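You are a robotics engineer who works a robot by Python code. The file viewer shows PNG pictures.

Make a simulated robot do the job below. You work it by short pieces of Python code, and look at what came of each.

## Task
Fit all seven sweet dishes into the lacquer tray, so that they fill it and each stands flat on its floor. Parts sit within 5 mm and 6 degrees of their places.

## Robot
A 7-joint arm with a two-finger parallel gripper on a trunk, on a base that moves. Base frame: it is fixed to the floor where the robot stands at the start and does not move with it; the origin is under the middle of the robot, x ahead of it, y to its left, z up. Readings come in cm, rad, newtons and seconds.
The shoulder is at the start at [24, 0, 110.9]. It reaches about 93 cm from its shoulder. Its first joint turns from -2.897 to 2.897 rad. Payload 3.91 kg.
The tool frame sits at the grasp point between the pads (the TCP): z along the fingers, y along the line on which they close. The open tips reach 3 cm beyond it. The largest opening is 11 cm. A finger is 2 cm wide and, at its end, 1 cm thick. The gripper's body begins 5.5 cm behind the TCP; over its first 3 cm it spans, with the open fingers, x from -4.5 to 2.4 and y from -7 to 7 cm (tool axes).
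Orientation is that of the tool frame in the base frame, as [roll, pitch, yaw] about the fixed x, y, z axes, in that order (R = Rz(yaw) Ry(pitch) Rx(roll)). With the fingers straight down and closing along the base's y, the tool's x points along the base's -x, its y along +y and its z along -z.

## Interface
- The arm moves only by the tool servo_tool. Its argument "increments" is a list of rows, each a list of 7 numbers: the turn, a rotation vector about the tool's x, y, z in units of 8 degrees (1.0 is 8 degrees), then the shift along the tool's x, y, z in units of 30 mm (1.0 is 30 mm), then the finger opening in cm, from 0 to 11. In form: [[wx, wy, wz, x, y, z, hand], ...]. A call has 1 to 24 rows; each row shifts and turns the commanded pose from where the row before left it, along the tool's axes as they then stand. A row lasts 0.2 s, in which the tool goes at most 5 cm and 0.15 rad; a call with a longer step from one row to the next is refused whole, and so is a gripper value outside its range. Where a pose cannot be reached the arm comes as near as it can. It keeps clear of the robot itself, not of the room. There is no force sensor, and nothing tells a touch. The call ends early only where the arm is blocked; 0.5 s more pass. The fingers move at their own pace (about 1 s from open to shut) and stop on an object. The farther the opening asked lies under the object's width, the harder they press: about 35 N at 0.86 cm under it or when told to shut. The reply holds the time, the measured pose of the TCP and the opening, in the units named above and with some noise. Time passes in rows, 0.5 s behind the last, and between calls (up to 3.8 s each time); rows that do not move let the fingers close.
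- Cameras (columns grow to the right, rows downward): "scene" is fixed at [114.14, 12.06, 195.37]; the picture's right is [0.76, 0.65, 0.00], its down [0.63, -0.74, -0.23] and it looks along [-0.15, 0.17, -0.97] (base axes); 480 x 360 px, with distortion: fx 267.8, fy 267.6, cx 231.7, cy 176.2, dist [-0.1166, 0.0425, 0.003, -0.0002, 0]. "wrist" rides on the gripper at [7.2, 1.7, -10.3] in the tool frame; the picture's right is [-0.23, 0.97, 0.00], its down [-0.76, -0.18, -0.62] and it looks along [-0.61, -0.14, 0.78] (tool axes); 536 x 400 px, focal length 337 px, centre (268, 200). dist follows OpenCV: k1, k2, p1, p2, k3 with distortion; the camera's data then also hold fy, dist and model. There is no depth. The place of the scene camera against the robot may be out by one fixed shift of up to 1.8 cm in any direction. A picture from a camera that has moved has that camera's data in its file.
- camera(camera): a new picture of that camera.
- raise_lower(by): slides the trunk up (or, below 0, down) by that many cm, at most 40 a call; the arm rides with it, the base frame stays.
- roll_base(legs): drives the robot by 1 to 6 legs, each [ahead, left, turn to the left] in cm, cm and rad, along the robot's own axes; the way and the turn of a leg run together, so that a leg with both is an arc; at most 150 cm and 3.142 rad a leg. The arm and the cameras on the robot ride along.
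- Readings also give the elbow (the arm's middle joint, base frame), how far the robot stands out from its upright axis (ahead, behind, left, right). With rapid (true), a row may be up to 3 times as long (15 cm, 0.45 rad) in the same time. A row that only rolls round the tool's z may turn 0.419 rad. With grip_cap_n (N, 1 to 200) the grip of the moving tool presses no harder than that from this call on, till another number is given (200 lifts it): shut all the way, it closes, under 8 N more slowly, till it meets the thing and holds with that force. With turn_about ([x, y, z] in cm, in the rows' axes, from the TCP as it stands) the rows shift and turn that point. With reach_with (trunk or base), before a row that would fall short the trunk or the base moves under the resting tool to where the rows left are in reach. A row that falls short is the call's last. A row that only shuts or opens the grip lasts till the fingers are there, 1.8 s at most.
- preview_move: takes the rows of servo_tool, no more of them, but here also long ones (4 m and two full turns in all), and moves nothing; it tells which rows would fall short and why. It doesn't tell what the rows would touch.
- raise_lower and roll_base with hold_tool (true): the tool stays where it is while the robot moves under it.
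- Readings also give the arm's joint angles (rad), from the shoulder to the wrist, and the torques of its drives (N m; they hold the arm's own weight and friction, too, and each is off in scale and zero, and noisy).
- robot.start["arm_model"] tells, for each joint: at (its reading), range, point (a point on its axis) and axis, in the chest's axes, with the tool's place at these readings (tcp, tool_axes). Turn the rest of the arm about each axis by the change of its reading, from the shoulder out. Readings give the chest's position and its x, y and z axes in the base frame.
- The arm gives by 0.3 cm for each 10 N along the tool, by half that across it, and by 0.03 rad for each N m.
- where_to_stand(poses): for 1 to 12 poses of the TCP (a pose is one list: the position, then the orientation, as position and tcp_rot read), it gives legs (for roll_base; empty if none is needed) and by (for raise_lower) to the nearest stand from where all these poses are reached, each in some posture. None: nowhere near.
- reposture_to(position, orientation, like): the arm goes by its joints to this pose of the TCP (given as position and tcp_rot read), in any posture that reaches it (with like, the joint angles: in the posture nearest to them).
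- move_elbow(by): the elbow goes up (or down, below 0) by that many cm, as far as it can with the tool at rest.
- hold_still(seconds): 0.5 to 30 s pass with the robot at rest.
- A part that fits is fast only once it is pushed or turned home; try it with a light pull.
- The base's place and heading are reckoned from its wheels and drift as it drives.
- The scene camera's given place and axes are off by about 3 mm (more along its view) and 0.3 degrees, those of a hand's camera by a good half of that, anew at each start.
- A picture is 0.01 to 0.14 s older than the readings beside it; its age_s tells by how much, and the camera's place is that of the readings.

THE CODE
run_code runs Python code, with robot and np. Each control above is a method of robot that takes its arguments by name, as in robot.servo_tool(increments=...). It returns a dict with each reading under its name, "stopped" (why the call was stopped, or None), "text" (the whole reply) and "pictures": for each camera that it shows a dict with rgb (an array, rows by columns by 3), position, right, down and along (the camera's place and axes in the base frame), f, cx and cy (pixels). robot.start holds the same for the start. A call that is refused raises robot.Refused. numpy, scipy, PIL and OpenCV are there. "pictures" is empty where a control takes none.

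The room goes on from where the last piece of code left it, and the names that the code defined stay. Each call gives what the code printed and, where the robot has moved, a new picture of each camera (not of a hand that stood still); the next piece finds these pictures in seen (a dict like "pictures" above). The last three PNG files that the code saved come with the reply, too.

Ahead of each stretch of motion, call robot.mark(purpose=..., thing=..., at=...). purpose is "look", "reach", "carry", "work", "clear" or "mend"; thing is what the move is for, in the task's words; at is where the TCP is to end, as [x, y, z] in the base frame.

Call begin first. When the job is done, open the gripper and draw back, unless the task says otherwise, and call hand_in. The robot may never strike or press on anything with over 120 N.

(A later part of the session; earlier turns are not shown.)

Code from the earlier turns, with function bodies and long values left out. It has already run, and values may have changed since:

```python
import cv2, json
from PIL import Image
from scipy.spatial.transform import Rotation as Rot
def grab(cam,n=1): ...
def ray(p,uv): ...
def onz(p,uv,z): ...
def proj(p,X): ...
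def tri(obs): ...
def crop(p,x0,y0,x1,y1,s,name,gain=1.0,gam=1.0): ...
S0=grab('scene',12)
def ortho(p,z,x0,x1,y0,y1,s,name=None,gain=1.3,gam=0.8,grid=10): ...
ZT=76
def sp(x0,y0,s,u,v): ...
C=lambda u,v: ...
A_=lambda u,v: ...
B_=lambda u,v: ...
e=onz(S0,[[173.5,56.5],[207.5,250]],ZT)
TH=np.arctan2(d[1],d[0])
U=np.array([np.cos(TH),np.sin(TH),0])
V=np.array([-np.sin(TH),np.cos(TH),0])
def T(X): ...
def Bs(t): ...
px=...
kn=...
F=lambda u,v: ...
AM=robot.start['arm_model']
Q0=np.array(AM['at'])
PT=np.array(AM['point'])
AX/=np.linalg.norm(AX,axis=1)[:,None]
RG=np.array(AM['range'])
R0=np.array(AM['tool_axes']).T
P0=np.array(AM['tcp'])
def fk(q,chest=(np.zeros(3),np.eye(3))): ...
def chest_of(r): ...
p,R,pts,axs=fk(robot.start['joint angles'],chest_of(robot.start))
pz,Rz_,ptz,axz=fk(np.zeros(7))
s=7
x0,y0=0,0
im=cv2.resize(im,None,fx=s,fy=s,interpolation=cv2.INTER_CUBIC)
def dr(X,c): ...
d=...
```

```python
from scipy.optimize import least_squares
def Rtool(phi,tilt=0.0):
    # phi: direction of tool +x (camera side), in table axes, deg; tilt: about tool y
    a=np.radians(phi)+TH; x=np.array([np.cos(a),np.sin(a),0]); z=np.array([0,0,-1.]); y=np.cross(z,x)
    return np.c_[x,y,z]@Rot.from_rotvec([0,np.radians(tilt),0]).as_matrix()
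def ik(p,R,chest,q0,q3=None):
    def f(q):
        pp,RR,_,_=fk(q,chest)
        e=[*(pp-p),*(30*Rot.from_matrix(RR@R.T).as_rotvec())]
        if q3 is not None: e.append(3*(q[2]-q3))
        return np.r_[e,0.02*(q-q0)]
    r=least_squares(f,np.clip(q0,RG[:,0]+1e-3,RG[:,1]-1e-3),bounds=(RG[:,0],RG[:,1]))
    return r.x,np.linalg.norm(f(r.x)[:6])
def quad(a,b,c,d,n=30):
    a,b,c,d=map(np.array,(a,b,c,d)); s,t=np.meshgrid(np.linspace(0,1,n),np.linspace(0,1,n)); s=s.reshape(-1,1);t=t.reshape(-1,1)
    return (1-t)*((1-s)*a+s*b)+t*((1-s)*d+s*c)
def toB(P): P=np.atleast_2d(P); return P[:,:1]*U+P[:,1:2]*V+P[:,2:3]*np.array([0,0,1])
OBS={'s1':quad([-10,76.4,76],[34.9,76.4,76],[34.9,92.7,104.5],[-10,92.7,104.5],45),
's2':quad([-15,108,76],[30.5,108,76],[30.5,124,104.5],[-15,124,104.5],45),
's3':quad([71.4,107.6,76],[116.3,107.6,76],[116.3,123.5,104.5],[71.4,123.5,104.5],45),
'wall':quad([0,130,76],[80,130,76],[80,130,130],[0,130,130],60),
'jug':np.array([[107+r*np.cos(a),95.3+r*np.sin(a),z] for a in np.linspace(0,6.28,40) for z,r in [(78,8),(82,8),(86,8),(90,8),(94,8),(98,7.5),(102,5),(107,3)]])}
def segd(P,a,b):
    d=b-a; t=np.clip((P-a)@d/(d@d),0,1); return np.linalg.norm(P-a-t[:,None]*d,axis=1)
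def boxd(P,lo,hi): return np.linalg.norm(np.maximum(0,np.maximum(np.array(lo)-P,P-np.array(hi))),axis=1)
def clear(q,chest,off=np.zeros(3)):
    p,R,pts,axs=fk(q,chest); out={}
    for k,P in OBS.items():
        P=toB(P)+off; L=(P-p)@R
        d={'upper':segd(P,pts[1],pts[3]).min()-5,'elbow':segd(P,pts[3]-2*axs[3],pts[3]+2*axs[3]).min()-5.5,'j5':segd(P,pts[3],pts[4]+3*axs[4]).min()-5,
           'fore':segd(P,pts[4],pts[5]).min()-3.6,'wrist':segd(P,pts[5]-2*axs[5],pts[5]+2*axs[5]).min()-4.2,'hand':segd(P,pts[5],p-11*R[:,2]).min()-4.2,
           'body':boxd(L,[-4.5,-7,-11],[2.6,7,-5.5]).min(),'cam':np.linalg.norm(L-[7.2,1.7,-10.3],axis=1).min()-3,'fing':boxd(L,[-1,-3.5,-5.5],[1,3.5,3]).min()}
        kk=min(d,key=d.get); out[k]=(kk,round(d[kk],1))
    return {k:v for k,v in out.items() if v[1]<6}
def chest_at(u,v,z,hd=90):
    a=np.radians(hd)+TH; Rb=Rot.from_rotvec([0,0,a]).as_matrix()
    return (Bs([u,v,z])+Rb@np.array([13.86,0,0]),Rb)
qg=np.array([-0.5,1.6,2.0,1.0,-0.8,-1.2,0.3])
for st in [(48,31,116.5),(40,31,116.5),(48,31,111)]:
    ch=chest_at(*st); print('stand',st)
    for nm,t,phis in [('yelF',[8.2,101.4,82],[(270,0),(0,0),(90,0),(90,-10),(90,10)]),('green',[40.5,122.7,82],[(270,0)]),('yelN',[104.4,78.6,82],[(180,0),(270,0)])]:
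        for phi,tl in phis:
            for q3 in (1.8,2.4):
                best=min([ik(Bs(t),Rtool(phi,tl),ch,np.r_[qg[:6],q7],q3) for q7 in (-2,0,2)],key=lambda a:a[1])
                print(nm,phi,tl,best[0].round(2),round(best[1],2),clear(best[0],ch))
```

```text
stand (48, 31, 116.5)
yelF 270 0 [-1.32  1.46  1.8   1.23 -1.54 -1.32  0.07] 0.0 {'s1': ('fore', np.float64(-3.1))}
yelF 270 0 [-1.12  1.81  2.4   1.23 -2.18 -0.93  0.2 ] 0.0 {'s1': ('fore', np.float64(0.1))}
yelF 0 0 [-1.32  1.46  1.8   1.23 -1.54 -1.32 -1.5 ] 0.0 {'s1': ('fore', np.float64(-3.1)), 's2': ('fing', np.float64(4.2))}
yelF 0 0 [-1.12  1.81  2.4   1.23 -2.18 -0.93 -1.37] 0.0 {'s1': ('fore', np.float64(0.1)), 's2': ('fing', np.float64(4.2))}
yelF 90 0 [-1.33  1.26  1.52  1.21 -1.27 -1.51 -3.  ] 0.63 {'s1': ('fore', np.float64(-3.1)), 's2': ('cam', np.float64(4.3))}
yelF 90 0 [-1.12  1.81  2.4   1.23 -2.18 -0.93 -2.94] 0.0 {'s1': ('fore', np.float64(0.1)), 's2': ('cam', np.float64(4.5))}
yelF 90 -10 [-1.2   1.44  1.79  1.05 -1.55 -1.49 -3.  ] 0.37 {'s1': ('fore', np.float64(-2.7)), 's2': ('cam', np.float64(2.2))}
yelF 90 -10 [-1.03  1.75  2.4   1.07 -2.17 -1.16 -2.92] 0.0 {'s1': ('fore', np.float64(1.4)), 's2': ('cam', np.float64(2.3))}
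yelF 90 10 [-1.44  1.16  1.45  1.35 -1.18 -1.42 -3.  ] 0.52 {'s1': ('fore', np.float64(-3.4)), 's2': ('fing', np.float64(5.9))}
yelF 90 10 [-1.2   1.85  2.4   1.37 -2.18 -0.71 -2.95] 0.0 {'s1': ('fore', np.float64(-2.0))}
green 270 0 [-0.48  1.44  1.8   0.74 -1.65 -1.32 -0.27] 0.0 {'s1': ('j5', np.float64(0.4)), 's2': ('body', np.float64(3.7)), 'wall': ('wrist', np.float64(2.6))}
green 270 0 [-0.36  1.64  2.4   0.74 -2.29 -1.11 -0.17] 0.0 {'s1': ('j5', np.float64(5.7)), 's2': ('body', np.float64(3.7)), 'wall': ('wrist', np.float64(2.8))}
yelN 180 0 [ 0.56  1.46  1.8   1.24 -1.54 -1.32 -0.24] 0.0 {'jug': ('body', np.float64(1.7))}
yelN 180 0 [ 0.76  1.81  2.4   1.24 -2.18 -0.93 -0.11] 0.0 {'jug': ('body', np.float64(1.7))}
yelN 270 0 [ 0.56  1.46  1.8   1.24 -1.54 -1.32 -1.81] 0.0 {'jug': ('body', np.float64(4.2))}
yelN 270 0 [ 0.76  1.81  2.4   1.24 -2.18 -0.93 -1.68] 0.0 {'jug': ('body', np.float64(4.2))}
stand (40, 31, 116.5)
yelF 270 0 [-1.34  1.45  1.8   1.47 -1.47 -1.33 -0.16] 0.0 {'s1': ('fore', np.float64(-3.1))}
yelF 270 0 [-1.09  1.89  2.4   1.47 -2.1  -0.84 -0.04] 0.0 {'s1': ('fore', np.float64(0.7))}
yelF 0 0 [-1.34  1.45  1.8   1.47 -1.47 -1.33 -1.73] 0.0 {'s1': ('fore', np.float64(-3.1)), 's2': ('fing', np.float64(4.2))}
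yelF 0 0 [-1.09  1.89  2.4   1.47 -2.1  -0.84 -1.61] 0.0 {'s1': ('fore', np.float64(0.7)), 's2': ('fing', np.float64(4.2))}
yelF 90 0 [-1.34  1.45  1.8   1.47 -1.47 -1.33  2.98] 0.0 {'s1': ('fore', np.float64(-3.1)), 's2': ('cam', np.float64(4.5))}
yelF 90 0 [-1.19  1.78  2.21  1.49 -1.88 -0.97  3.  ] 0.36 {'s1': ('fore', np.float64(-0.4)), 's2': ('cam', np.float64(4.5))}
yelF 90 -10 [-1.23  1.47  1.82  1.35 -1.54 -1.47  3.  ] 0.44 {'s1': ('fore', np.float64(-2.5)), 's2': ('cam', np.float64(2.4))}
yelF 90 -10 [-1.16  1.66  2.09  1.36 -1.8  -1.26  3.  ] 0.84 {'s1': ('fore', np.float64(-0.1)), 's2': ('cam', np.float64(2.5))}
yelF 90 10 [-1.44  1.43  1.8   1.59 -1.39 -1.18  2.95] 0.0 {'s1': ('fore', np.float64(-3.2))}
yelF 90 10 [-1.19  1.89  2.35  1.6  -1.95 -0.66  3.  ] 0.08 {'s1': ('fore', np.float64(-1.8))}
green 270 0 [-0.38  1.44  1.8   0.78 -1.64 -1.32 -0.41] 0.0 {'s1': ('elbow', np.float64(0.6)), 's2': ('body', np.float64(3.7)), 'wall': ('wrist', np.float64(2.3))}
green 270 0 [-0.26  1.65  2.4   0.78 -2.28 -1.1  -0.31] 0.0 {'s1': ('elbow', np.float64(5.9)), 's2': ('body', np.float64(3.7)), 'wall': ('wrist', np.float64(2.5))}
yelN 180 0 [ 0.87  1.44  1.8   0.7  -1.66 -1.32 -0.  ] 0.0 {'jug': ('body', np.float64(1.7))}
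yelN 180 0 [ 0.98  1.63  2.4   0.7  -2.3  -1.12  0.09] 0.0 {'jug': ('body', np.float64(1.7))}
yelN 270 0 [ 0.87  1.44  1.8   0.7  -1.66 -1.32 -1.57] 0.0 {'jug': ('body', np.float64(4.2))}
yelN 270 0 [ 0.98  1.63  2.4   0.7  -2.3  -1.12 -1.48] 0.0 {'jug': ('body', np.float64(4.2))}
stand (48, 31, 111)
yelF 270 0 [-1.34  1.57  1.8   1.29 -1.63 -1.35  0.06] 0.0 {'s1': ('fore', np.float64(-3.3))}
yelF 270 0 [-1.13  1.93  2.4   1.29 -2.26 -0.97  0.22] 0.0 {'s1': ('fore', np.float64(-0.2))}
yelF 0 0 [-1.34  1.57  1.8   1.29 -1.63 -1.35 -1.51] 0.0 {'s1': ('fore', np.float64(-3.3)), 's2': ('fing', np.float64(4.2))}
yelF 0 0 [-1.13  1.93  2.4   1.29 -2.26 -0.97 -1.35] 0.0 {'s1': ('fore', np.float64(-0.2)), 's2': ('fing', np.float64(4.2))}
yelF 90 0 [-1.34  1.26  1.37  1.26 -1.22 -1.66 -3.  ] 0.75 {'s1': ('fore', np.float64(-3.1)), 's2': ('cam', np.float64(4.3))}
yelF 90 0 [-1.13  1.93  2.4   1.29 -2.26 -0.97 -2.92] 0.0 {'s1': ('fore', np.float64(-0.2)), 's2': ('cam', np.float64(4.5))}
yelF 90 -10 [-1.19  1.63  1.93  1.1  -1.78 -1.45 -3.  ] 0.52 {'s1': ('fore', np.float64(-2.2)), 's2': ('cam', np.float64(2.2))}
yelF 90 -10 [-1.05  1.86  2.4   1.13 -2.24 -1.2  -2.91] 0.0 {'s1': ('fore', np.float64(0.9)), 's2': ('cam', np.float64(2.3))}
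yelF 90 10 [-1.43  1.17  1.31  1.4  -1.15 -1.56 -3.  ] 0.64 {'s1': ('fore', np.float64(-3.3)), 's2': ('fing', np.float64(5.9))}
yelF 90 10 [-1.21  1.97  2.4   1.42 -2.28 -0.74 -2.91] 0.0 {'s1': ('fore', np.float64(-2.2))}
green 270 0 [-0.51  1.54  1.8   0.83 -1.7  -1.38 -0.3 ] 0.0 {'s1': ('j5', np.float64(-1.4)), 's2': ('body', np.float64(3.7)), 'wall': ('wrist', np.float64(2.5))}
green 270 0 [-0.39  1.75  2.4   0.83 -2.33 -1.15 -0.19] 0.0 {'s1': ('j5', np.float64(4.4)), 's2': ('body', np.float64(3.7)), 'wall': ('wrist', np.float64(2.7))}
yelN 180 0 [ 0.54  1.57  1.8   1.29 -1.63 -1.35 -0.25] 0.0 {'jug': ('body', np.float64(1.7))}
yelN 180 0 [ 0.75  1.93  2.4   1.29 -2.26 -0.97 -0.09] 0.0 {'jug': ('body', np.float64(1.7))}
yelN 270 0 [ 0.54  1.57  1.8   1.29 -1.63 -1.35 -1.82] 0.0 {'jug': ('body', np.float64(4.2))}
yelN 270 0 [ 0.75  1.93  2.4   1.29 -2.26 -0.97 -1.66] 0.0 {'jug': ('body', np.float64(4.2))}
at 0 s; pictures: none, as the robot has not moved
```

```python
def clear2(q,ch): return {k:(v[0],float(v[1])) for k,v in clear(q,ch).items()}
for st in [(48,32,116.5),(42,32,116.5),(20,32,116.5),(5,32,116.5)]:
    ch=chest_at(*st); print('stand',st)
    for phi,tl in [(270,0),(270,10),(270,15),(270,20),(270,25)]:
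        for q3 in (2.1,2.45,-2.3):
            g=qg.copy()
            if q3<0: g[2]*=-1; g[4]*=-1
            best=min([ik(Bs([8.2,101.4,82]),Rtool(phi,tl),ch,np.r_[g[:6],q7],q3) for q7 in (0,)],key=lambda a:a[1])
            print('  ',phi,tl,best[0].round(2),round(best[1],2),clear2(best[0],ch))
r=robot.preview_move(increments=[[0,0,0,-3,-10,-3,11]]); print(r['text'])
```

```text
stand (48, 32, 116.5)
   270 0 [-1.27  1.66  2.1   1.27 -1.84 -1.1   0.09] 0.0 {'s1': ('fore', -1.4)}
   270 0 [-1.12  1.84  2.45  1.27 -2.23 -0.89  0.21] 0.0 {'s1': ('fore', 0.4)}
   270 0 [-0.25  1.77 -2.3   1.27  2.06 -0.97  1.29] 0.0 {'s1': ('wrist', 2.9)}
   270 10 [-1.17  1.63  2.1   1.12 -1.85 -1.3   0.13] 0.0 {'s1': ('fore', -0.4)}
   270 10 [-1.03  1.78  2.45  1.12 -2.22 -1.12  0.23] 0.0 {'s1': ('fore', 1.9)}
   270 10 [-0.26  1.72 -2.3   1.12  2.27 -1.09  1.08] 0.0 {'s1': ('j5', 5.4)}
   270 15 [-1.11  1.6   2.1   1.02 -1.85 -1.4   0.15] 0.0 {'s1': ('fore', -0.2), 's2': ('body', 5.7)}
   270 15 [-0.99  1.74  2.45  1.02 -2.21 -1.23  0.24] 0.0 {'s1': ('fore', 2.2), 's2': ('body', 5.7)}
   270 15 [-0.28  1.69 -2.3   1.02  2.37 -1.17  1.  ] 0.0 {'s1': ('j5', 5.0), 's2': ('body', 5.7)}
   270 20 [-1.05  1.57  2.1   0.92 -1.84 -1.5   0.19] 0.0 {'s1': ('fore', -0.1), 's2': ('body', 5.1)}
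   270 20 [-0.94  1.7   2.45  0.92 -2.19 -1.35  0.26] 0.0 {'s1': ('fore', 2.3), 's2': ('body', 5.1)}
   270 20 [-0.3   1.65 -2.3   0.92  2.44 -1.26  0.92] 0.0 {'s1': ('j5', 4.3), 's2': ('body', 5.1)}
   270 25 [-0.98  1.53  2.1   0.8  -1.83 -1.6   0.23] 0.0 {'s1': ('fore', -0.3), 's2': ('body', 4.6)}
   270 25 [-0.89  1.64  2.45  0.8  -2.18 -1.47  0.29] 0.0 {'s1': ('j5', 1.8), 's2': ('body', 4.6)}
   270 25 [-0.33  1.6  -2.3   0.8   2.51 -1.37  0.85] 0.0 {'s1': ('j5', 3.1), 's2': ('wrist', 4.5)}
stand (42, 32, 116.5)
   270 0 [-1.27  1.7   2.1   1.46 -1.78 -1.07 -0.1 ] 0.0 {'s1': ('fore', -1.1)}
   270 0 [-1.09  1.91  2.45  1.46 -2.17 -0.82  0.03] 0.0 {'s1': ('fore', 0.9)}
   270 0 [-0.1   1.83 -2.3   1.46  1.99 -0.91  1.31] 0.0 {'s1': ('wrist', 2.9)}
   270 10 [-1.18  1.66  2.1   1.32 -1.83 -1.26 -0.05] 0.0 {'s1': ('fore', 0.0)}
   270 10 [-1.02  1.85  2.45  1.32 -2.19 -1.04  0.07] 0.0 {'s1': ('fore', 2.6)}
   270 10 [-0.12  1.78 -2.3   1.32  2.23 -1.03  1.09] 0.0 {'s1': ('cam', 5.5)}
   270 15 [-1.13  1.64  2.1   1.23 -1.84 -1.36 -0.02] 0.0 {'s1': ('fore', 0.4), 's2': ('body', 5.7)}
   270 15 [-0.98  1.82  2.45  1.23 -2.2  -1.16  0.08] 0.0 {'s1': ('fore', 3.1), 's2': ('body', 5.7)}
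   270 15 [-0.13  1.75 -2.3   1.23  2.32 -1.1   1.01] 0.0 {'s2': ('body', 5.7)}
   270 20 [-1.07  1.61  2.1   1.15 -1.85 -1.46  0.  ] 0.0 {'s1': ('fore', 0.4), 's2': ('body', 5.1)}
   270 20 [-0.94  1.78  2.45  1.15 -2.2  -1.27  0.1 ] 0.0 {'s1': ('fore', 3.3), 's2': ('body', 5.1)}
   270 20 [-0.14  1.72 -2.3   1.15  2.4  -1.19  0.93] 0.0 {'s2': ('body', 5.1)}
   270 25 [-1.02  1.58  2.1   1.05 -1.85 -1.56  0.04] 0.0 {'s1': ('fore', 0.4), 's2': ('body', 4.6)}
   270 25 [-0.89  1.73  2.45  1.05 -2.2  -1.39  0.12] 0.0 {'s1': ('fore', 3.4), 's2': ('body', 4.6)}
   270 25 [-0.16  1.68 -2.3   1.05  2.47 -1.28  0.86] 0.0 {'s1': ('j5', 5.4), 's2': ('wrist', 4.5)}
stand (20, 32, 116.5)
   270 0 [-1.05  1.75  2.1   1.85 -1.62 -1.02 -0.73] 0.0 {'s1': ('fore', 0.4)}
   270 0 [-0.81  2.03  2.45  1.85 -1.96 -0.67 -0.62] 0.0 {'s1': ('fore', 2.7)}
   270 0 [ 0.42  1.93 -2.3   1.85  1.81 -0.8   1.2 ] 0.0 {'s1': ('wrist', 2.9)}
   270 10 [-0.98  1.73  2.1   1.71 -1.79 -1.17 -0.61] 0.0 {'s1': ('fore', 2.0)}
   270 10 [-0.76  1.98  2.45  1.71 -2.15 -0.87 -0.46] 0.0 {'s1': ('fore', 4.9)}
   270 10 [ 0.39  1.89 -2.3   1.71  2.07 -0.93  0.96] 0.0 {'s1': ('cam', 5.5)}
   270 15 [-0.94  1.71  2.1   1.64 -1.85 -1.25 -0.56] 0.0 {'s1': ('fore', 2.5), 's2': ('body', 5.7)}
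   270 15 [-0.73  1.95  2.45  1.64 -2.22 -0.97 -0.41] 0.0 {'s1': ('fore', 5.7), 's2': ('body', 5.7)}
   270 15 [ 0.37  1.86 -2.3   1.64  2.16 -1.01  0.87] 0.0 {'s2': ('body', 5.7)}
   270 20 [-0.91  1.69  2.1   1.57 -1.9  -1.34 -0.52] 0.0 {'s1': ('j5', 2.5), 's2': ('body', 5.1)}
   270 20 [-0.71  1.92  2.45  1.57 -2.26 -1.08 -0.36] 0.0 {'s2': ('body', 5.1)}
   270 20 [ 0.36  1.83 -2.3   1.57  2.24 -1.09  0.8 ] 0.0 {'s2': ('body', 5.1)}
   270 25 [-0.87  1.66  2.1   1.49 -1.95 -1.43 -0.48] 0.0 {'s1': ('j5', 1.9), 's2': ('body', 4.6)}
   270 25 [-0.68  1.88  2.45  1.49 -2.3  -1.19 -0.33] 0.0 {'s2': ('body', 4.6)}
   270 25 [ 0.34  1.8  -2.3   1.49  2.31 -1.19  0.74] 0.0 {'s2': ('body', 4.6)}
stand (5, 32, 116.5)
   270 0 [-0.75  1.76  2.1   1.9  -1.59 -1.01 -1.08] 0.0 {'s1': ('fore', 2.2)}
   270 0 [-0.5   2.04  2.45  1.9  -1.93 -0.65 -0.99] 0.0 {'s1': ('wrist', 3.1)}
   270 0 [ 0.76  1.94 -2.3   1.9   1.78 -0.79  0.91] 0.0 {'s1': ('fore', 2.8)}
   270 10 [-0.7   1.74  2.1   1.76 -1.81 -1.12 -0.92] 0.0 {'s1': ('fore', 4.0)}
   270 10 [-0.47  2.    2.45  1.76 -2.19 -0.82 -0.75] 0.0 {'s1': ('cam', 5.5)}
   270 10 [ 0.71  1.9  -2.3   1.76  2.   -0.95  0.72] 0.0 {'s1': ('fore', 4.9)}
   270 15 [-0.67  1.72  2.1   1.69 -1.9  -1.2  -0.85] 0.0 {'s1': ('j5', 4.0), 's2': ('body', 5.7)}
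   270 15 [-0.46  1.97  2.45  1.69 -2.28 -0.91 -0.66] 0.0 {'s2': ('body', 5.7)}
   270 15 [ 0.68  1.88 -2.3   1.69  2.08 -1.04  0.65] 0.0 {'s1': ('fore', 5.7), 's2': ('body', 5.7)}
   270 20 [-0.65  1.69  2.1   1.62 -1.97 -1.27 -0.79] 0.0 {'s1': ('j5', 3.8), 's2': ('body', 5.1)}
   270 20 [-0.44  1.93  2.45  1.62 -2.35 -1.01 -0.6 ] 0.0 {'s2': ('body', 5.1)}
   270 20 [ 0.66  1.84 -2.3   1.62  2.15 -1.14  0.59] 0.0 {'s2': ('body', 5.1)}
   270 25 [-0.62  1.67  2.1   1.54 -2.03 -1.35 -0.74] 0.0 {'s1': ('j5', 3.6), 's2': ('body', 4.6)}
   270 25 [-0.42  1.89  2.45  1.54 -2.41 -1.12 -0.55] 0.0 {'s2': ('body', 4.6)}
   270 25 [ 0.63  1.81 -2.3   1.54  2.2  -1.23  0.55] 0.0 {'s1': ('j5', 5.9), 's2': ('body', 4.6)}
every row is in reach
at 0 s; pictures: scene, wrist
```

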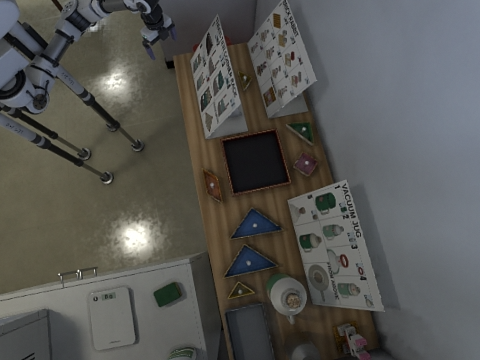

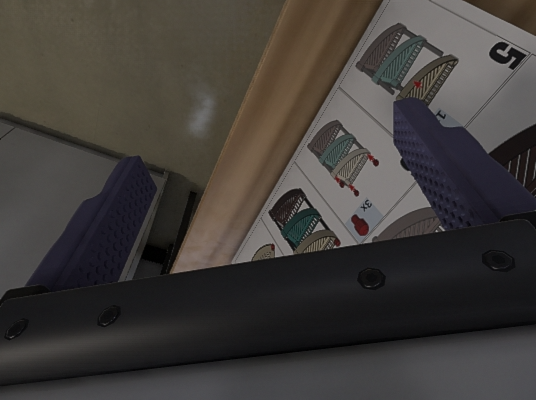

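```python
P=T(onz(S0,[B_(505,825),B_(545,735),B_(625,705),B_(690,720),B_(515,880)],ZT+1))[:,:2]
def circ(P):
    A=np.c_[2*P,np.ones(len(P))]; x=np.linalg.lstsq(A,(P**2).sum(1),rcond=None)[0]; return x[:2].round(1),np.sqrt(x[2]+x[:2]@x[:2]).round(1)
print('jug base',circ(P))
for z in (92,96,100,104): print(z,circ(T(onz(S0,[B_(542,905),B_(700,738),B_(872,910),B_(590,790),B_(830,800),B_(600,1035)],z))[:,:2]),T(onz(S0,[B_(750,955)],z+10)).round(1))
OBS['jug']=np.array([[105.6+r*np.cos(a),94.5+r*np.sin(a),z] for a in np.linspace(0,6.28,40) for z,r in [(78,6.5),(82,6.5),(86,6.5),(90,6.5),(94,6.5),(98,6.5),(102,5),(106,3),(110,2.5)]])
ch=chest_at(47,32,111)
g=np.array([0.5,1.7,-2.2,1.3,2.0,-1.0,0.3])
cx,cy,L4=50.9,96.9,6.1
slot=lambda a,b:[cx+(a-2)*L4,cy+(b-2)*L4,82]
for nm,t,phi,tl in [('yelF',[8.2,101.4,82],270,0),('yelF',[8.2,101.4,82],270,12),('green',[40.5,122.7,82],270,0),('pink',[56.8,119.4,82],270,0),('yelN',[104.4,78.6,82],225,0),('yelN',[104.4,78.6,82],270,0),
  ('blue1',[79.1,90.3,82],315,0),('blue1',[79.1,90.3,82],180,0),('blue2',[93.8,84.3,82],180,0),('blue2',[93.8,84.3,82],270,0),('orange',[57.8,75.5,82],225,0),
  ('left',slot(.667,2),360,0),('bottom',slot(2,.667),225,0),('para',slot(3.5,1.5),315,0),('med',slot(3.33,3.33),190,0),('sq',slot(2,3),270,0),('inner',slot(2.667,2),360,12),('edge',slot(1,3.667),315,0)]:
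    for q3 in (-1.5,-1.9,-2.4):
        q,e=min([ik(Bs(t),Rtool(phi,tl),ch,np.r_[g[:6],q7],q3) for q7 in (-1.5,1.5)],key=lambda a:a[1])
        print(nm,phi,tl,q.round(2),round(e,2),T(fk(q,ch)[2][3]).round(0),clear2(q,ch))
```

```text
jug base (array([106.6,  95.1]), np.float64(5.8))
92 (array([107.3,  95.6]), np.float64(6.7)) [[106.8  95.2 102. ]]
96 (array([106.3,  95. ]), np.float64(6.5)) [[105.8  94.5 106. ]]
100 (array([105.4,  94.4]), np.float64(6.2)) [[104.8  93.9 110. ]]
104 (array([104.4,  93.7]), np.float64(5.9)) [[103.8  93.2 114. ]]
yelF 270 0 [-0.02  1.33 -1.5   1.36  1.32 -1.59  1.37] 0.0 [[ 43.  91. 103.]] {'s1': ('j5', -2.6)}
yelF 270 0 [-0.06  1.65 -1.9   1.36  1.72 -1.27  1.38] 0.0 [[ 41.  92. 113.]] {'s1': ('j5', 1.4)}
yelF 270 0 [-0.26  1.95 -2.4   1.36  2.25 -0.94  1.22] 0.0 [[ 36.  88. 122.]] {'s1': ('wrist', 2.9)}
yelF 270 12 [-0.07  1.35 -1.5   1.18  1.54 -1.62  1.24] 0.0 [[ 41.  91. 104.]] {'s1': ('j5', -2.9)}
yelF 270 12 [-0.1   1.62 -1.9   1.18  1.95 -1.36  1.2 ] 0.0 [[ 40.  91. 112.]] {'s1': ('j5', 0.9)}
yelF 270 12 [-0.27  1.88 -2.4   1.18  2.48 -1.11  1.  ] 0.0 [[ 35.  89. 119.]] {'s1': ('j5', 5.2)}
green 270 0 [ 0.36  1.4  -1.5   0.92  1.39 -1.52  0.55] 0.0 [[ 56.  90. 105.]] {'s2': ('body', 3.7), 'wall': ('wrist', 2.1)}
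green 270 0 [ 0.34  1.59 -1.9   0.92  1.79 -1.32  0.55] 0.0 [[ 56.  91. 111.]] {'s2': ('body', 3.7), 'wall': ('wrist', 2.1)}
green 270 0 [ 0.21  1.79 -2.4   0.92  2.32 -1.11  0.43] 0.0 [[ 52.  91. 116.]] {'s2': ('body', 3.7), 'wall': ('wrist', 2.3)}
pink 270 0 [ 0.71  1.37 -1.5   1.11  1.36 -1.55  0.4 ] 0.0 [[ 67.  85. 104.]] {'wall': ('wrist', 5.6)}
pink 270 0 [ 0.68  1.62 -1.9   1.11  1.76 -1.3   0.4 ] 0.0 [[ 67.  86. 112.]] {'wall': ('wrist', 5.6)}
pink 270 0 [ 0.52  1.86 -2.4   1.11  2.29 -1.04  0.26] 0.0 [[ 62.  88. 119.]] {'wall': ('wrist', 5.9)}
yelN 225 0 [ 1.83  1.35 -1.5   1.26  1.34 -1.57  0.21] 0.0 [[ 82.  50. 103.]] {'jug': ('body', 1.8)}
yelN 225 0 [ 1.79  1.64 -1.9   1.26  1.74 -1.28  0.22] 0.0 [[ 83.  51. 112.]] {'jug': ('body', 1.8)}
yelN 225 0 [ 1.61  1.92 -2.4   1.26  2.27 -0.98  0.07] 0.0 [[ 82.  57. 121.]] {'jug': ('body', 1.8)}
yelN 270 0 [ 1.83  1.35 -1.5   1.26  1.34 -1.57 -0.58] 0.0 [[ 82.  50. 103.]] {'jug': ('body', 4.9)}
yelN 270 0 [ 1.79  1.64 -1.9   1.26  1.74 -1.28 -0.57] 0.0 [[ 83.  51. 112.]] {'jug': ('body', 4.9)}
yelN 270 0 [ 1.61  1.92 -2.4   1.26  2.27 -0.98 -0.72] 0.0 [[ 82.  57. 121.]] {'jug': ('body', 4.9)}
blue1 315 0 [ 1.72  1.17 -1.5   1.89  1.2  -1.76 -0.66] 0.0 [[80. 55. 97.]] {}
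blue1 315 0 [ 1.64  1.71 -1.9   1.89  1.61 -1.22 -0.57] 0.0 [[ 83.  57. 115.]] {}
blue1 315 0 [ 1.34  2.15 -2.4   1.89  2.1  -0.71 -0.74] 0.0 [[ 77.  65. 129.]] {}
blue1 180 0 [ 1.72  1.17 -1.5   1.89  1.2  -1.76  1.7 ] 0.0 [[80. 55. 97.]] {}
blue1 180 0 [ 1.64  1.71 -1.9   1.89  1.61 -1.22  1.79] 0.0 [[ 83.  57. 115.]] {}
blue1 180 0 [ 1.34  2.15 -2.4   1.89  2.1  -0.71  1.61] 0.0 [[ 77.  65. 129.]] {}
blue2 180 0 [ 1.83  1.28 -1.5   1.59  1.28 -1.64  1.31] 0.0 [[ 81.  50. 101.]] {'jug': ('body', 1.5)}
blue2 180 0 [ 1.78  1.68 -1.9   1.59  1.68 -1.24  1.35] 0.0 [[ 83.  52. 114.]] {'jug': ('body', 1.5)}
blue2 180 0 [ 1.53  2.04 -2.4   1.59  2.2  -0.84  1.17] 0.0 [[ 80.  59. 125.]] {'jug': ('body', 1.5)}
blue2 270 0 [ 1.83  1.28 -1.5   1.59  1.28 -1.64 -0.26] 0.0 [[ 81.  50. 101.]] {'jug': ('body', 1.0)}
blue2 270 0 [ 1.78  1.68 -1.9   1.59  1.68 -1.24 -0.22] 0.0 [[ 83.  52. 114.]] {'jug': ('body', 1.0)}
blue2 270 0 [ 1.53  2.04 -2.4   1.59  2.2  -0.84 -0.4 ] 0.0 [[ 80.  59. 125.]] {'jug': ('body', 1.0)}
orange 225 0 [ 1.96  0.94 -1.79  2.57  1.08 -2.01  1.37] 2.73 [[75. 48. 89.]] {}
orange 225 0 [ 1.81  1.45 -1.9   2.57  1.28 -1.51  1.57] 2.73 [[ 82.  51. 106.]] {}
orange 225 0 [ 1.41  2.16 -2.26  2.57  1.44 -0.72  1.76] 2.73 [[ 77.  63. 129.]] {}
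left 360 0 [ 0.98  1.04 -1.5   2.09  1.13 -1.88 -0.54] 0.0 [[71. 76. 93.]] {'s1': ('wrist', 3.3)}
left 360 0 [ 0.89  1.72 -1.9   2.09  1.54 -1.21 -0.38] 0.0 [[ 73.  81. 115.]] {'s1': ('wrist', 3.5)}
left 360 0 [ 0.61  2.16 -2.31  2.09  1.9  -0.7  -0.47] 0.04 [[ 63.  83. 129.]] {'s1': ('wrist', 3.4)}
bottom 225 0 [ 1.38  0.91 -1.59  2.35  1.06 -2.01  1.65] 0.03 [[74. 65. 89.]] {}
bottom 225 0 [ 1.24  1.7  -1.9   2.35  1.43 -1.25  1.9 ] 0.0 [[ 80.  71. 114.]] {}
bottom 225 0 [ 0.98  2.16 -2.22  2.35  1.64 -0.72  1.92] 0.08 [[ 71.  76. 129.]] {}
para 315 0 [ 1.43  1.01 -1.5   2.13  1.11 -1.91 -0.19] 0.0 [[77. 64. 92.]] {}
para 315 0 [ 1.34  1.72 -1.9   2.13  1.53 -1.21 -0.01] 0.0 [[ 81.  67. 115.]] {}
para 315 0 [ 1.07  2.16 -2.29  2.13  1.86 -0.71 -0.09] 0.05 [[ 73.  73. 129.]] {}
med 190 0 [ 1.13  1.22 -1.5   1.76  1.24 -1.7   1.99] 0.0 [[76. 73. 99.]] {}
med 190 0 [ 1.07  1.7  -1.9   1.76  1.64 -1.22  2.05] 0.0 [[ 77.  76. 114.]] {}
med 190 0 [ 0.8   2.1  -2.4   1.76  2.15 -0.77  1.87] 0.0 [[ 68.  80. 127.]] {}
sq 270 0 [ 1.04  1.17 -1.5   1.88  1.21 -1.75  0.79] 0.0 [[74. 76. 97.]] {}
sq 270 0 [ 0.97  1.71 -1.9   1.88  1.61 -1.22  0.88] 0.0 [[ 75.  79. 115.]] {}
sq 270 0 [ 0.67  2.15 -2.4   1.88  2.1  -0.71  0.71] 0.0 [[ 65.  82. 129.]] {}
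inner 360 12 [ 1.18  1.06 -1.52  2.09  0.98 -2.01 -0.78] 0.01 [[75. 71. 93.]] {}
inner 360 12 [ 1.08  1.7  -1.9   2.09  1.41 -1.4  -0.55] 0.0 [[ 77.  76. 115.]] {}
inner 360 12 [ 0.79  2.16 -2.33  2.09  1.72 -0.86 -0.54] 0.03 [[ 67.  80. 129.]] {}
edge 315 0 [ 0.84  1.23 -1.5   1.73  1.25 -1.69  0.08] 0.0 [[70. 81. 99.]] {}
edge 315 0 [ 0.78  1.7  -1.9   1.73  1.65 -1.23  0.14] 0.0 [[ 70.  84. 114.]] {}
edge 315 0 [ 0.51  2.09 -2.4   1.73  2.16 -0.78 -0.04] 0.0 [[ 61.  85. 127.]] {}
at 0 s; pictures: none, as the robot has not moved
```

```python
ch0=chest_of(robot.start); q_s=np.array(robot.start['joint angles'])
Rt=Rot.from_euler('xyz',[np.pi,0,np.radians(172)]).as_matrix()
pt=np.array([54.,-22,105])
for q3 in (-1.8,-2.0,-2.2):
    q,e=ik(pt,Rt,ch0,g,q3); print(q.round(2),e,fk(q,ch0)[2][3].round(1))
qL,_=ik(pt,Rt,ch0,g,-2.0)
for s_ in np.linspace(0,1,11):
    q=q_s+(qL-q_s)*s_; p,R,pts,_=fk(q,ch0); print(round(s_,1),p.round(0),R[:,2].round(2),'elbow',pts[3].round(0),T(p).round(0))
# drive
tgt=Bs([42,29,0]); hd=TH+np.pi/2; print(tgt,hd)
r0=robot.start['robot x, y, heading']; d=tgt[:2]-r0[:2]; a=hd-r0[2]
# arc: constant body twist
Vm=np.array([[np.sin(a),-(1-np.cos(a))],[1-np.cos(a),np.sin(a)]])/a
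print('twist leg',np.linalg.solve(Vm,d),a,'plain',d)
ch=chest_at(42,29,111)
poses=[]
for t,phi in [([8.2,101.4,82],270),([40.5,122.7,82],270),([104.4,78.6,82],270),([57.8,75.5,82],270),([57.8,75.5,90],270)]:
    poses.append([*Bs(t),*Rot.from_matrix(Rtool(phi)).as_euler('xyz')])
    q,e=ik(Bs(t),Rtool(phi),ch,g,-2.2); print(t,q.round(2),round(e,2),clear2(q,ch))
print(robot.where_to_stand(poses=[[float(x) for x in p] for p in poses])['text'])
```

```text
[ 1.85  2.16 -1.43  2.17  2.14 -1.35  0.43] 0.12103325030521712 [ 19.2 -29.4 131.5]
[ 1.85  2.16 -1.44  2.17  2.14 -1.35  0.43] 0.1861720565011489 [ 19.2 -29.4 131.5]
[ 1.85  2.16 -1.44  2.16  2.14 -1.35  0.43] 0.25130175823448464 [ 19.3 -29.5 131.4]
0.0 [ 46.  49. 110.] [ 0.  0. -1.] elbow [ 16.  35. 116.] [[  7.  67. 110.]]
0.1 [ 64.  41. 123.] [ 0.32  0.39 -0.86] elbow [ 29.  35. 119.] [[ 25.  72. 123.]]
0.2 [ 73.  26. 139.] [ 0.73  0.47 -0.5 ] elbow [ 40.  31. 121.] [[ 42.  66. 139.]]
0.3 [ 71.  12. 154.] [ 0.94  0.33 -0.04] elbow [ 50.  23. 123.] [[ 49.  54. 154.]]
0.4 [ 62.   7. 165.] [0.92 0.22 0.33] elbow [ 55.  12. 125.] [[ 45.  44. 165.]]
0.5 [ 56.  11. 167.] [0.84 0.27 0.47] elbow [ 57.   1. 127.] [[ 37.  43. 167.]]
0.6 [ 58.  17. 161.] [0.89 0.35 0.31] elbow [ 54. -10. 128.] [[ 35.  49. 161.]]
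0.7 [ 66.  15. 148.] [ 0.97  0.23 -0.07] elbow [ 49. -19. 129.] [[ 43.  53. 148.]]
0.8 [ 72.   4. 131.] [ 0.85 -0.05 -0.53] elbow [ 40. -26. 130.] [[ 54.  47. 131.]]
0.9 [ 67. -12. 116.] [ 0.44 -0.21 -0.88] elbow [ 30. -30. 131.] [[ 60.  32. 116.]]
1.0 [ 54. -22. 105.] [-0.  0. -1.] elbow [ 19. -29. 131.] [[ 56.  16. 105.]]
[50.96041569 -2.83478962  0.        ] 0.910920805146102
twist leg [ 45.98303473 -25.68241292] 0.911920805146102 plain [50.79041569 -2.71478962]
[8.2, 101.4, 82] [-0.06  1.86 -2.2   1.39  2.03 -1.04  1.23] 0.0 {'s1': ('wrist', 2.9)}
[40.5, 122.7, 82] [ 0.25  1.65 -2.2   0.66  2.13 -1.26  0.3 ] 0.0 {'s2': ('body', 3.7), 'wall': ('wrist', 2.5)}
[104.4, 78.6, 82] [ 1.54  1.71 -2.2   0.89  2.11 -1.2  -0.8 ] 0.0 {'jug': ('body', 4.9)}
[57.8, 75.5, 82] [ 1.54  2.16 -2.2   2.52  1.47 -0.74  0.82] 0.0 {}
[57.8, 75.5, 90] [ 1.8   2.16 -1.81  2.55  1.75 -0.96  0.62] 0.17 {}
legs: [[52.5, 15.0, 0.0], [0.0, 0.0, 0.524]]
by: -30.0
at 0 s; pictures: scene, wrist
```

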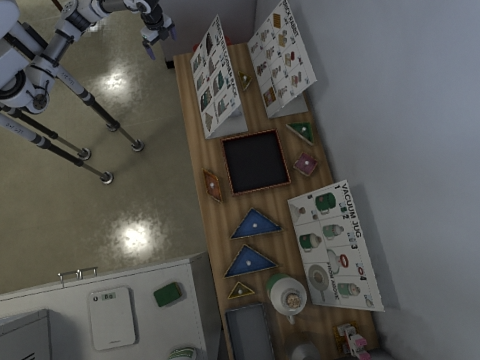

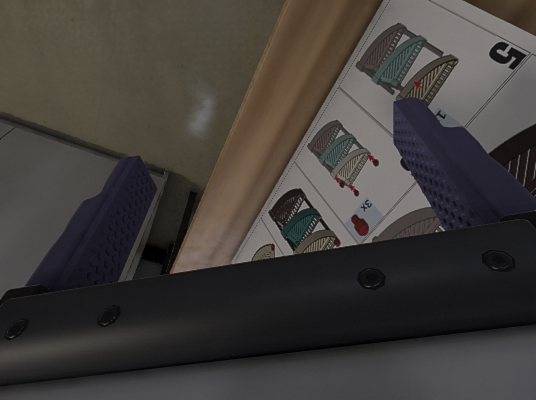

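```python
pt=np.array([56.,-22,104])
qL,e=ik(pt,Rt,ch0,np.array([1.7,2.0,-1.6,2.1,2.1,-1.45,0.4]),-1.55); print(qL.round(2),e)
robot.mark(purpose='reach',thing='large blue sweet dish',at=[float(x) for x in pt])
try:
    r=robot.reposture_to(position=[float(x) for x in pt],orientation=[float(x) for x in Rot.from_matrix(Rt).as_euler('xyz')],like=[float(x) for x in qL])
    print(r['text']); last=r
except robot.Refused as ex: print('refused',ex)
```

```text
[ 1.78  2.16 -1.49  2.13  2.12 -1.33  0.45] 0.019755849589221715
refused it found no way there; nothing moved
at 0 s; pictures: scene, wrist
```

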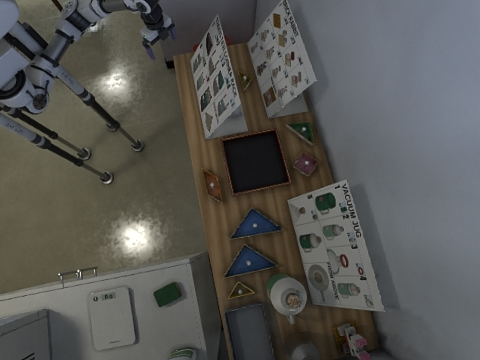

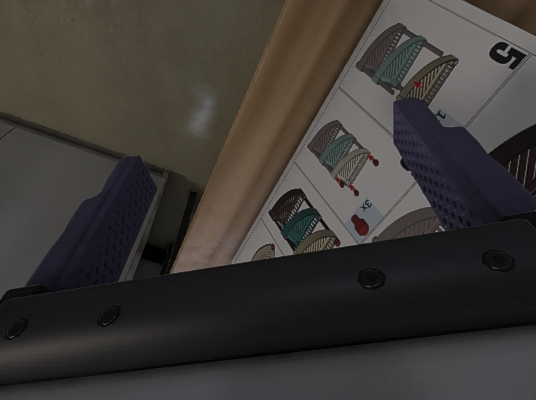

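```python
def dev(qa,qb,ch):
    Ps=np.array([fk(qa+(qb-qa)*s_,ch)[0] for s_ in np.linspace(0,1,21)])
    return segd(Ps,Ps[0],Ps[-1]).max(), min(Ps[0,2],Ps[-1,2])-Ps[:,2].min()
res=[]
for x,y in [(60,-20),(70,-20),(80,-10),(70,0),(80,0),(70,20),(80,20),(60,20),(60,0)]:
    for z in (90,100,110):
        for q3 in (-0.8,-1.2):
            q,e=ik(np.array([x,y,z]),Rt,ch0,np.array([0.8,1.5,-1.1,1.2,1.2,-1.7,0.4]),q3)
            if e<0.2: res.append((round(dev(q_s,q,ch0)[0],1),x,y,z,q.round(2).tolist()))
for a in sorted(res)[:12]: print(a)
for d in [(-10,-70,0),(-20,-50,0)]:
    print(robot.preview_move(increments=[[0,0,0,d[0]/3,d[1]/3,d[2]/3,11]])['text'])
```

```text
(np.float64(30.2), 80, 20, 90, [0.22, 1.12, -0.98, 1.41, 0.97, -2.01, 1.05])
(np.float64(33.1), 80, 20, 100, [0.26, 1.39, -1.07, 1.37, 1.27, -2.01, 1.14])
(np.float64(34.7), 80, 20, 90, [0.3, 1.26, -1.2, 1.41, 1.19, -1.87, 1.13])
(np.float64(34.7), 80, 20, 110, [0.25, 1.65, -1.13, 1.25, 1.51, -2.01, 1.14])
(np.float64(35.1), 80, 0, 90, [0.67, 1.12, -1.08, 1.57, 1.07, -2.01, 0.81])
(np.float64(35.4), 70, 20, 90, [0.41, 1.12, -1.19, 1.8, 1.18, -2.01, 1.36])
(np.float64(35.6), 70, 20, 90, [0.41, 1.13, -1.2, 1.81, 1.19, -2.0, 1.37])
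(np.float64(36.1), 80, -10, 90, [0.82, 1.12, -1.05, 1.53, 1.05, -2.01, 0.6])
(np.float64(36.2), 80, 20, 100, [0.3, 1.48, -1.2, 1.37, 1.4, -1.91, 1.17])
(np.float64(36.3), 80, 20, 110, [0.27, 1.7, -1.2, 1.25, 1.58, -1.96, 1.14])
(np.float64(36.8), 80, 0, 100, [0.68, 1.39, -1.11, 1.53, 1.35, -2.01, 0.9])
(np.float64(37.4), 80, 0, 110, [0.68, 1.65, -1.14, 1.42, 1.58, -2.01, 0.9])
every row is in reach
every row is in reach
at 0 s; pictures: scene, wrist
```

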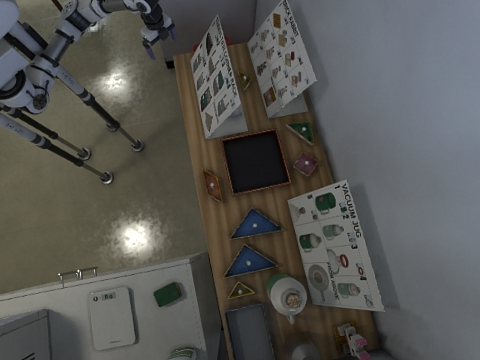

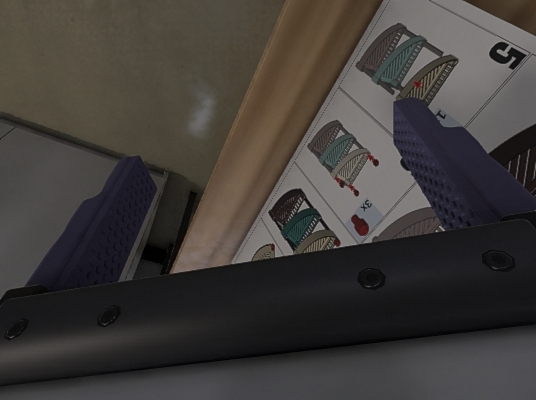

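```python
for pt,q3 in [([58,-20,100],-1.5),([62,-18,98],-1.3),([68,-12,97],-1.2)]:
    pt=np.array(pt,float)
    qL,e=ik(pt,Rt,ch0,np.array([1.2,1.5,-1.3,1.8,1.4,-1.7,0.4]),q3); print(qL.round(2),e)
    robot.mark(purpose='reach',thing='large blue sweet dish',at=[float(x) for x in pt])
    try:
        r=robot.reposture_to(position=[float(x) for x in pt],orientation=[float(x) for x in Rot.from_matrix(Rt).as_euler('xyz')],like=[float(x) for x in qL])
        print(r['text']); last=r; break
    except robot.Refused as ex: print('refused',ex)
```

```text
[ 1.66  1.95 -1.5   2.15  1.93 -1.42  0.62] 3.168233255917779e-05
time_s: 9.0
position: [57.91, -20.0, 99.96]
tcp_rot: [-3.141, -0.004, 3.001]
finger_gap: 11.02
joint angles: [1.649, 1.901, -1.47, 2.142, 1.904, -1.48, 0.632]
joint torques: [-1.06, 15.37, 7.46, -3.04, 0.03, 0.11, -0.1]
elbow: [24.8, -33.82, 122.86]
trunk travel left (down, up): [-62.4, 5.9]
robot x, y, heading: [0.17, -0.12, -0.001]
stands out: [63.0, 34.0, 34.0, 41.6]
chest position: [14.01, 0.02, 110.76]
chest axes: [[1.0, 0.0, -0.0001], [0.0, 1.0, 0.0001], [0.0001, -0.0001, 1.0]]
at 9 s; pictures: scene, wrist
```

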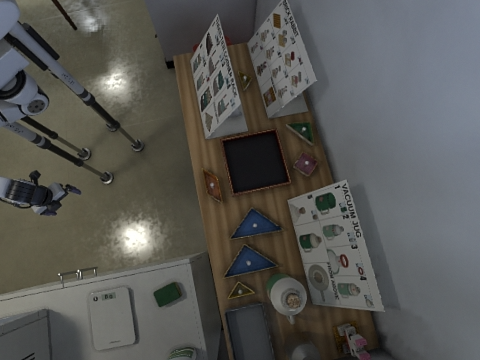

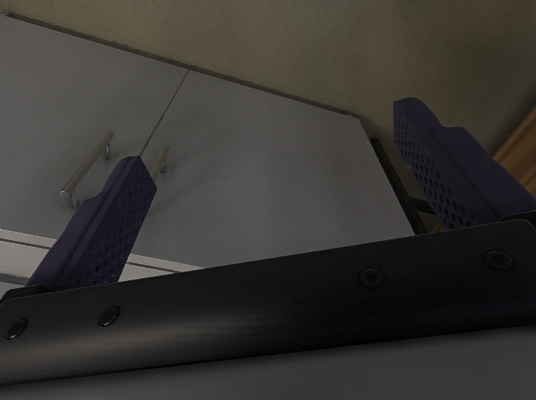

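```python
S1=grab('scene',6)
at=Bs([62,87,100]); robot.mark(purpose='reach',thing='large blue sweet dish',at=[float(x) for x in at])
r=robot.roll_base(legs=[[46.0,-25.7,0.912]]); last=r
print(r['text']); print(T(np.array(r['position'])),T(np.array([*r['robot x, y, heading'][:2],0])))
W1=grab('wrist',4); S2=grab('scene',6)
crop(W1,0,0,536,400,2,'a.png',1.3,0.8)
crop(S2,60,60,360,330,4,'b.png',1.3,0.8)
```

```text
time_s: 12.2
position: [101.14, 30.3, 100.02]
tcp_rot: [-3.14, -0.004, -2.372]
finger_gap: 11.02
joint angles: [1.649, 1.901, -1.47, 2.143, 1.904, -1.48, 0.632]
joint torques: [-0.61, 15.19, 7.19, -2.47, -0.04, 0.32, -0.05]
elbow: [91.74, -4.53, 122.92]
trunk travel left (down, up): [-62.3, 6.0]
robot x, y, heading: [49.62, -2.69, 0.911]
stands out: [62.9, 34.0, 34.0, 41.6]
chest position: [58.23, 7.89, 110.81]
chest axes: [[0.6157, 0.788, 0.0005], [-0.788, 0.6157, -0.0003], [-0.0006, -0.0003, 1.0]]
[[ 61.33307179  85.93976905 100.02      ]] [[40.852221   28.29269409  0.        ]]
at 12 s; pictures: scene, wrist, a.png, b.png
```

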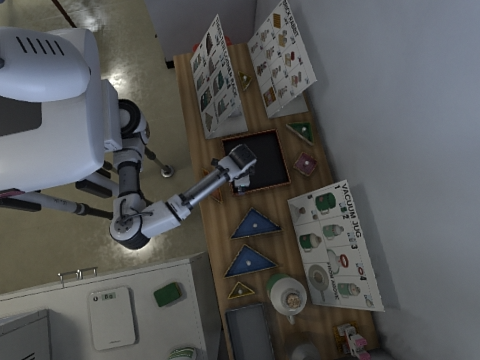

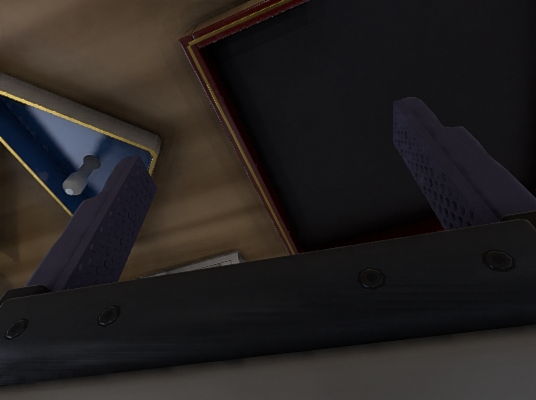

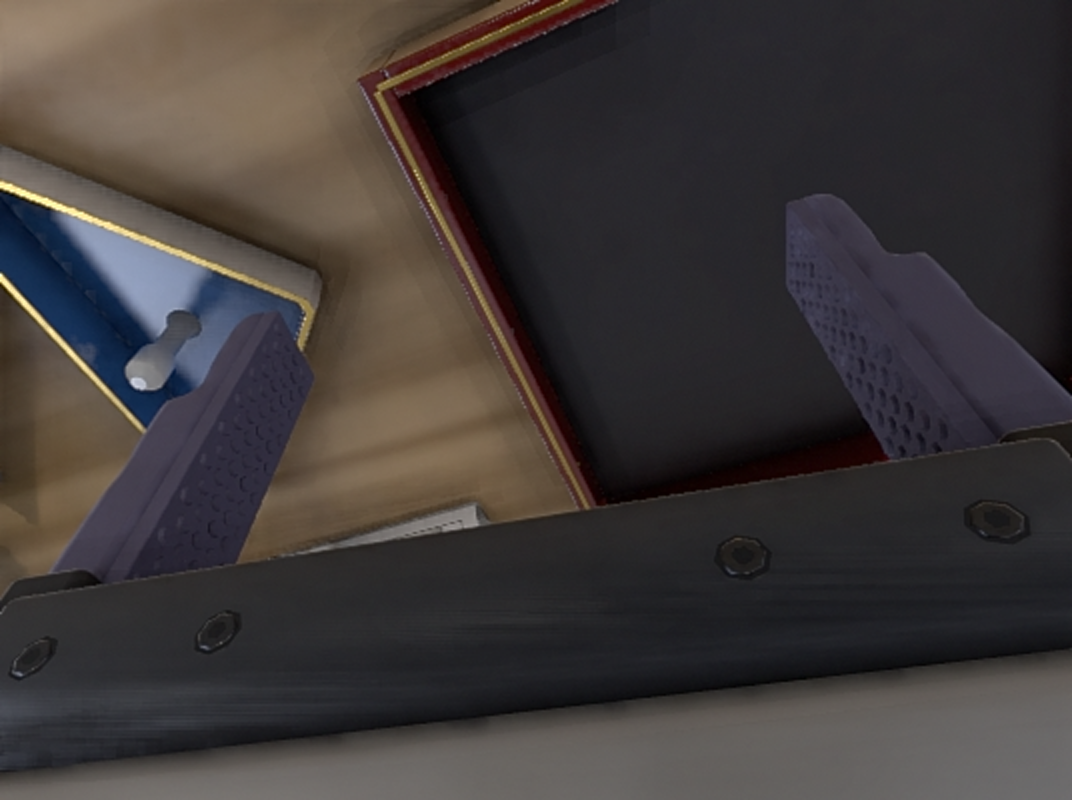

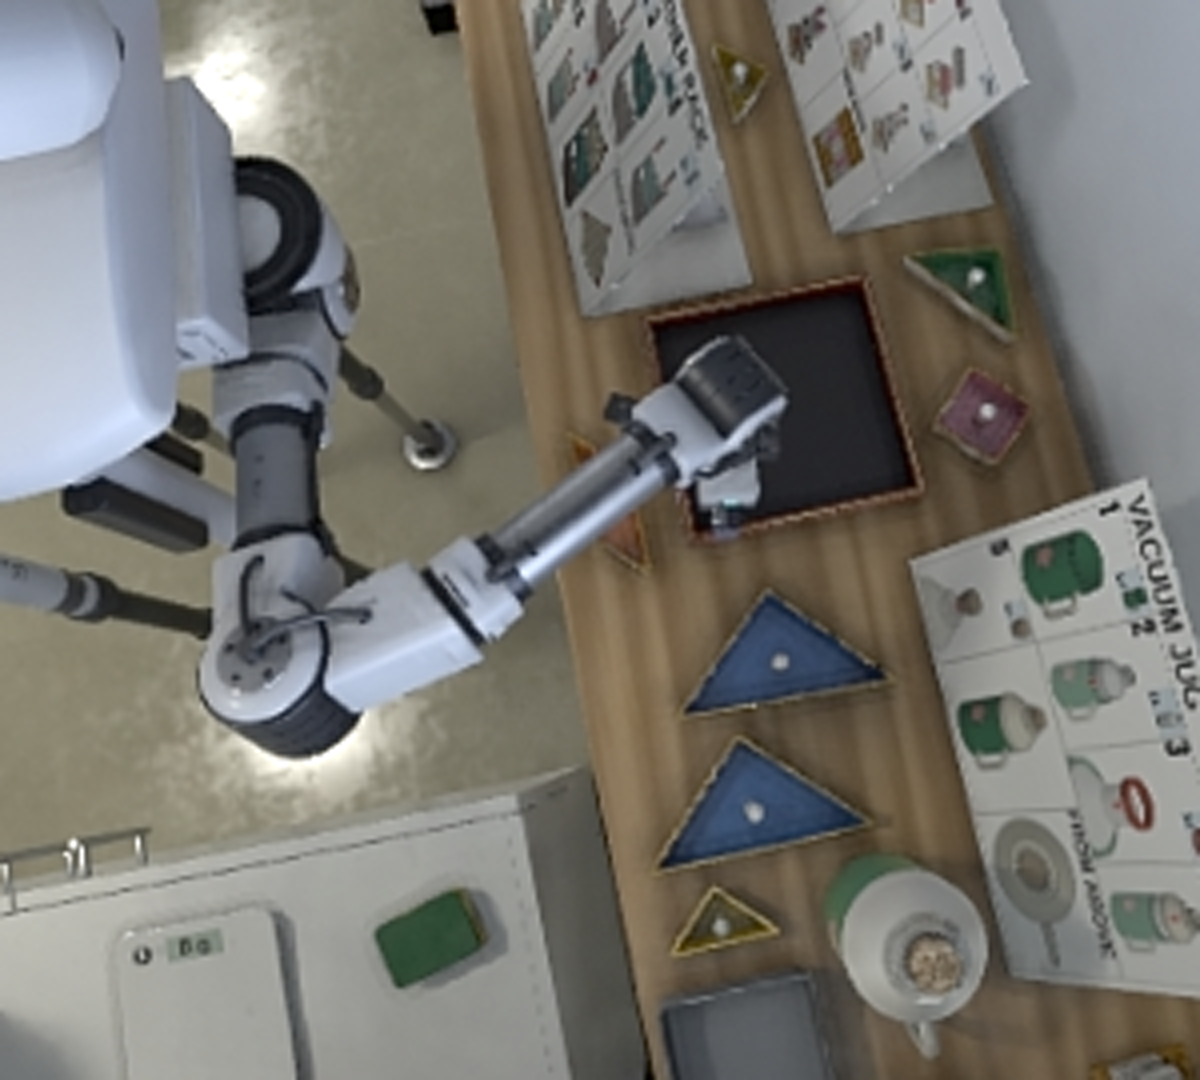

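```python
H=lambda u,v: sp(0,0,2,u,v)
for nm,a,b in [('tray corner',H(378,92),px['tray'][3]),('blue apex',H(308,303),px['blue1'][0]),('knob',H(142,378),kn['blue1']),('sign3',H(477,505),F(865,602))]:
    X,e=tri([(W1,a),(S0,b)]); print(nm,T(X).round(2),e)
print(T(W1['position']), W1['right'],W1['down'],W1['along'])
crop(W1,0,60,180,230,6,'a.png',1.3,0.8)
crop(W1,160,0,340,150,6,'b.png',1.5,0.7)
```

```text
tray corner [[65.49 83.05 86.5 ]] [array([5.8, 7.7]), array([-1.3,  0.6])]
blue apex [[72.36 89.44 85.91]] [array([7.2, 5.9]), array([-1.5,  1.1])]
knob [[79.55 88.9  88.15]] [array([5.5, 4.3]), array([-1.1,  0.7])]
sign3 [[ 72.46 105.86  82.73]] [array([3.6, 1.5]), array([-0.5,  1. ])]
[[ 58.52709659  78.95288826 110.43      ]] [-0.5131  0.8584 -0.0021] [0.6727 0.4036 0.6202] [ 0.5333  0.3169 -0.7844]
at 12 s; pictures: a.png, b.png
```

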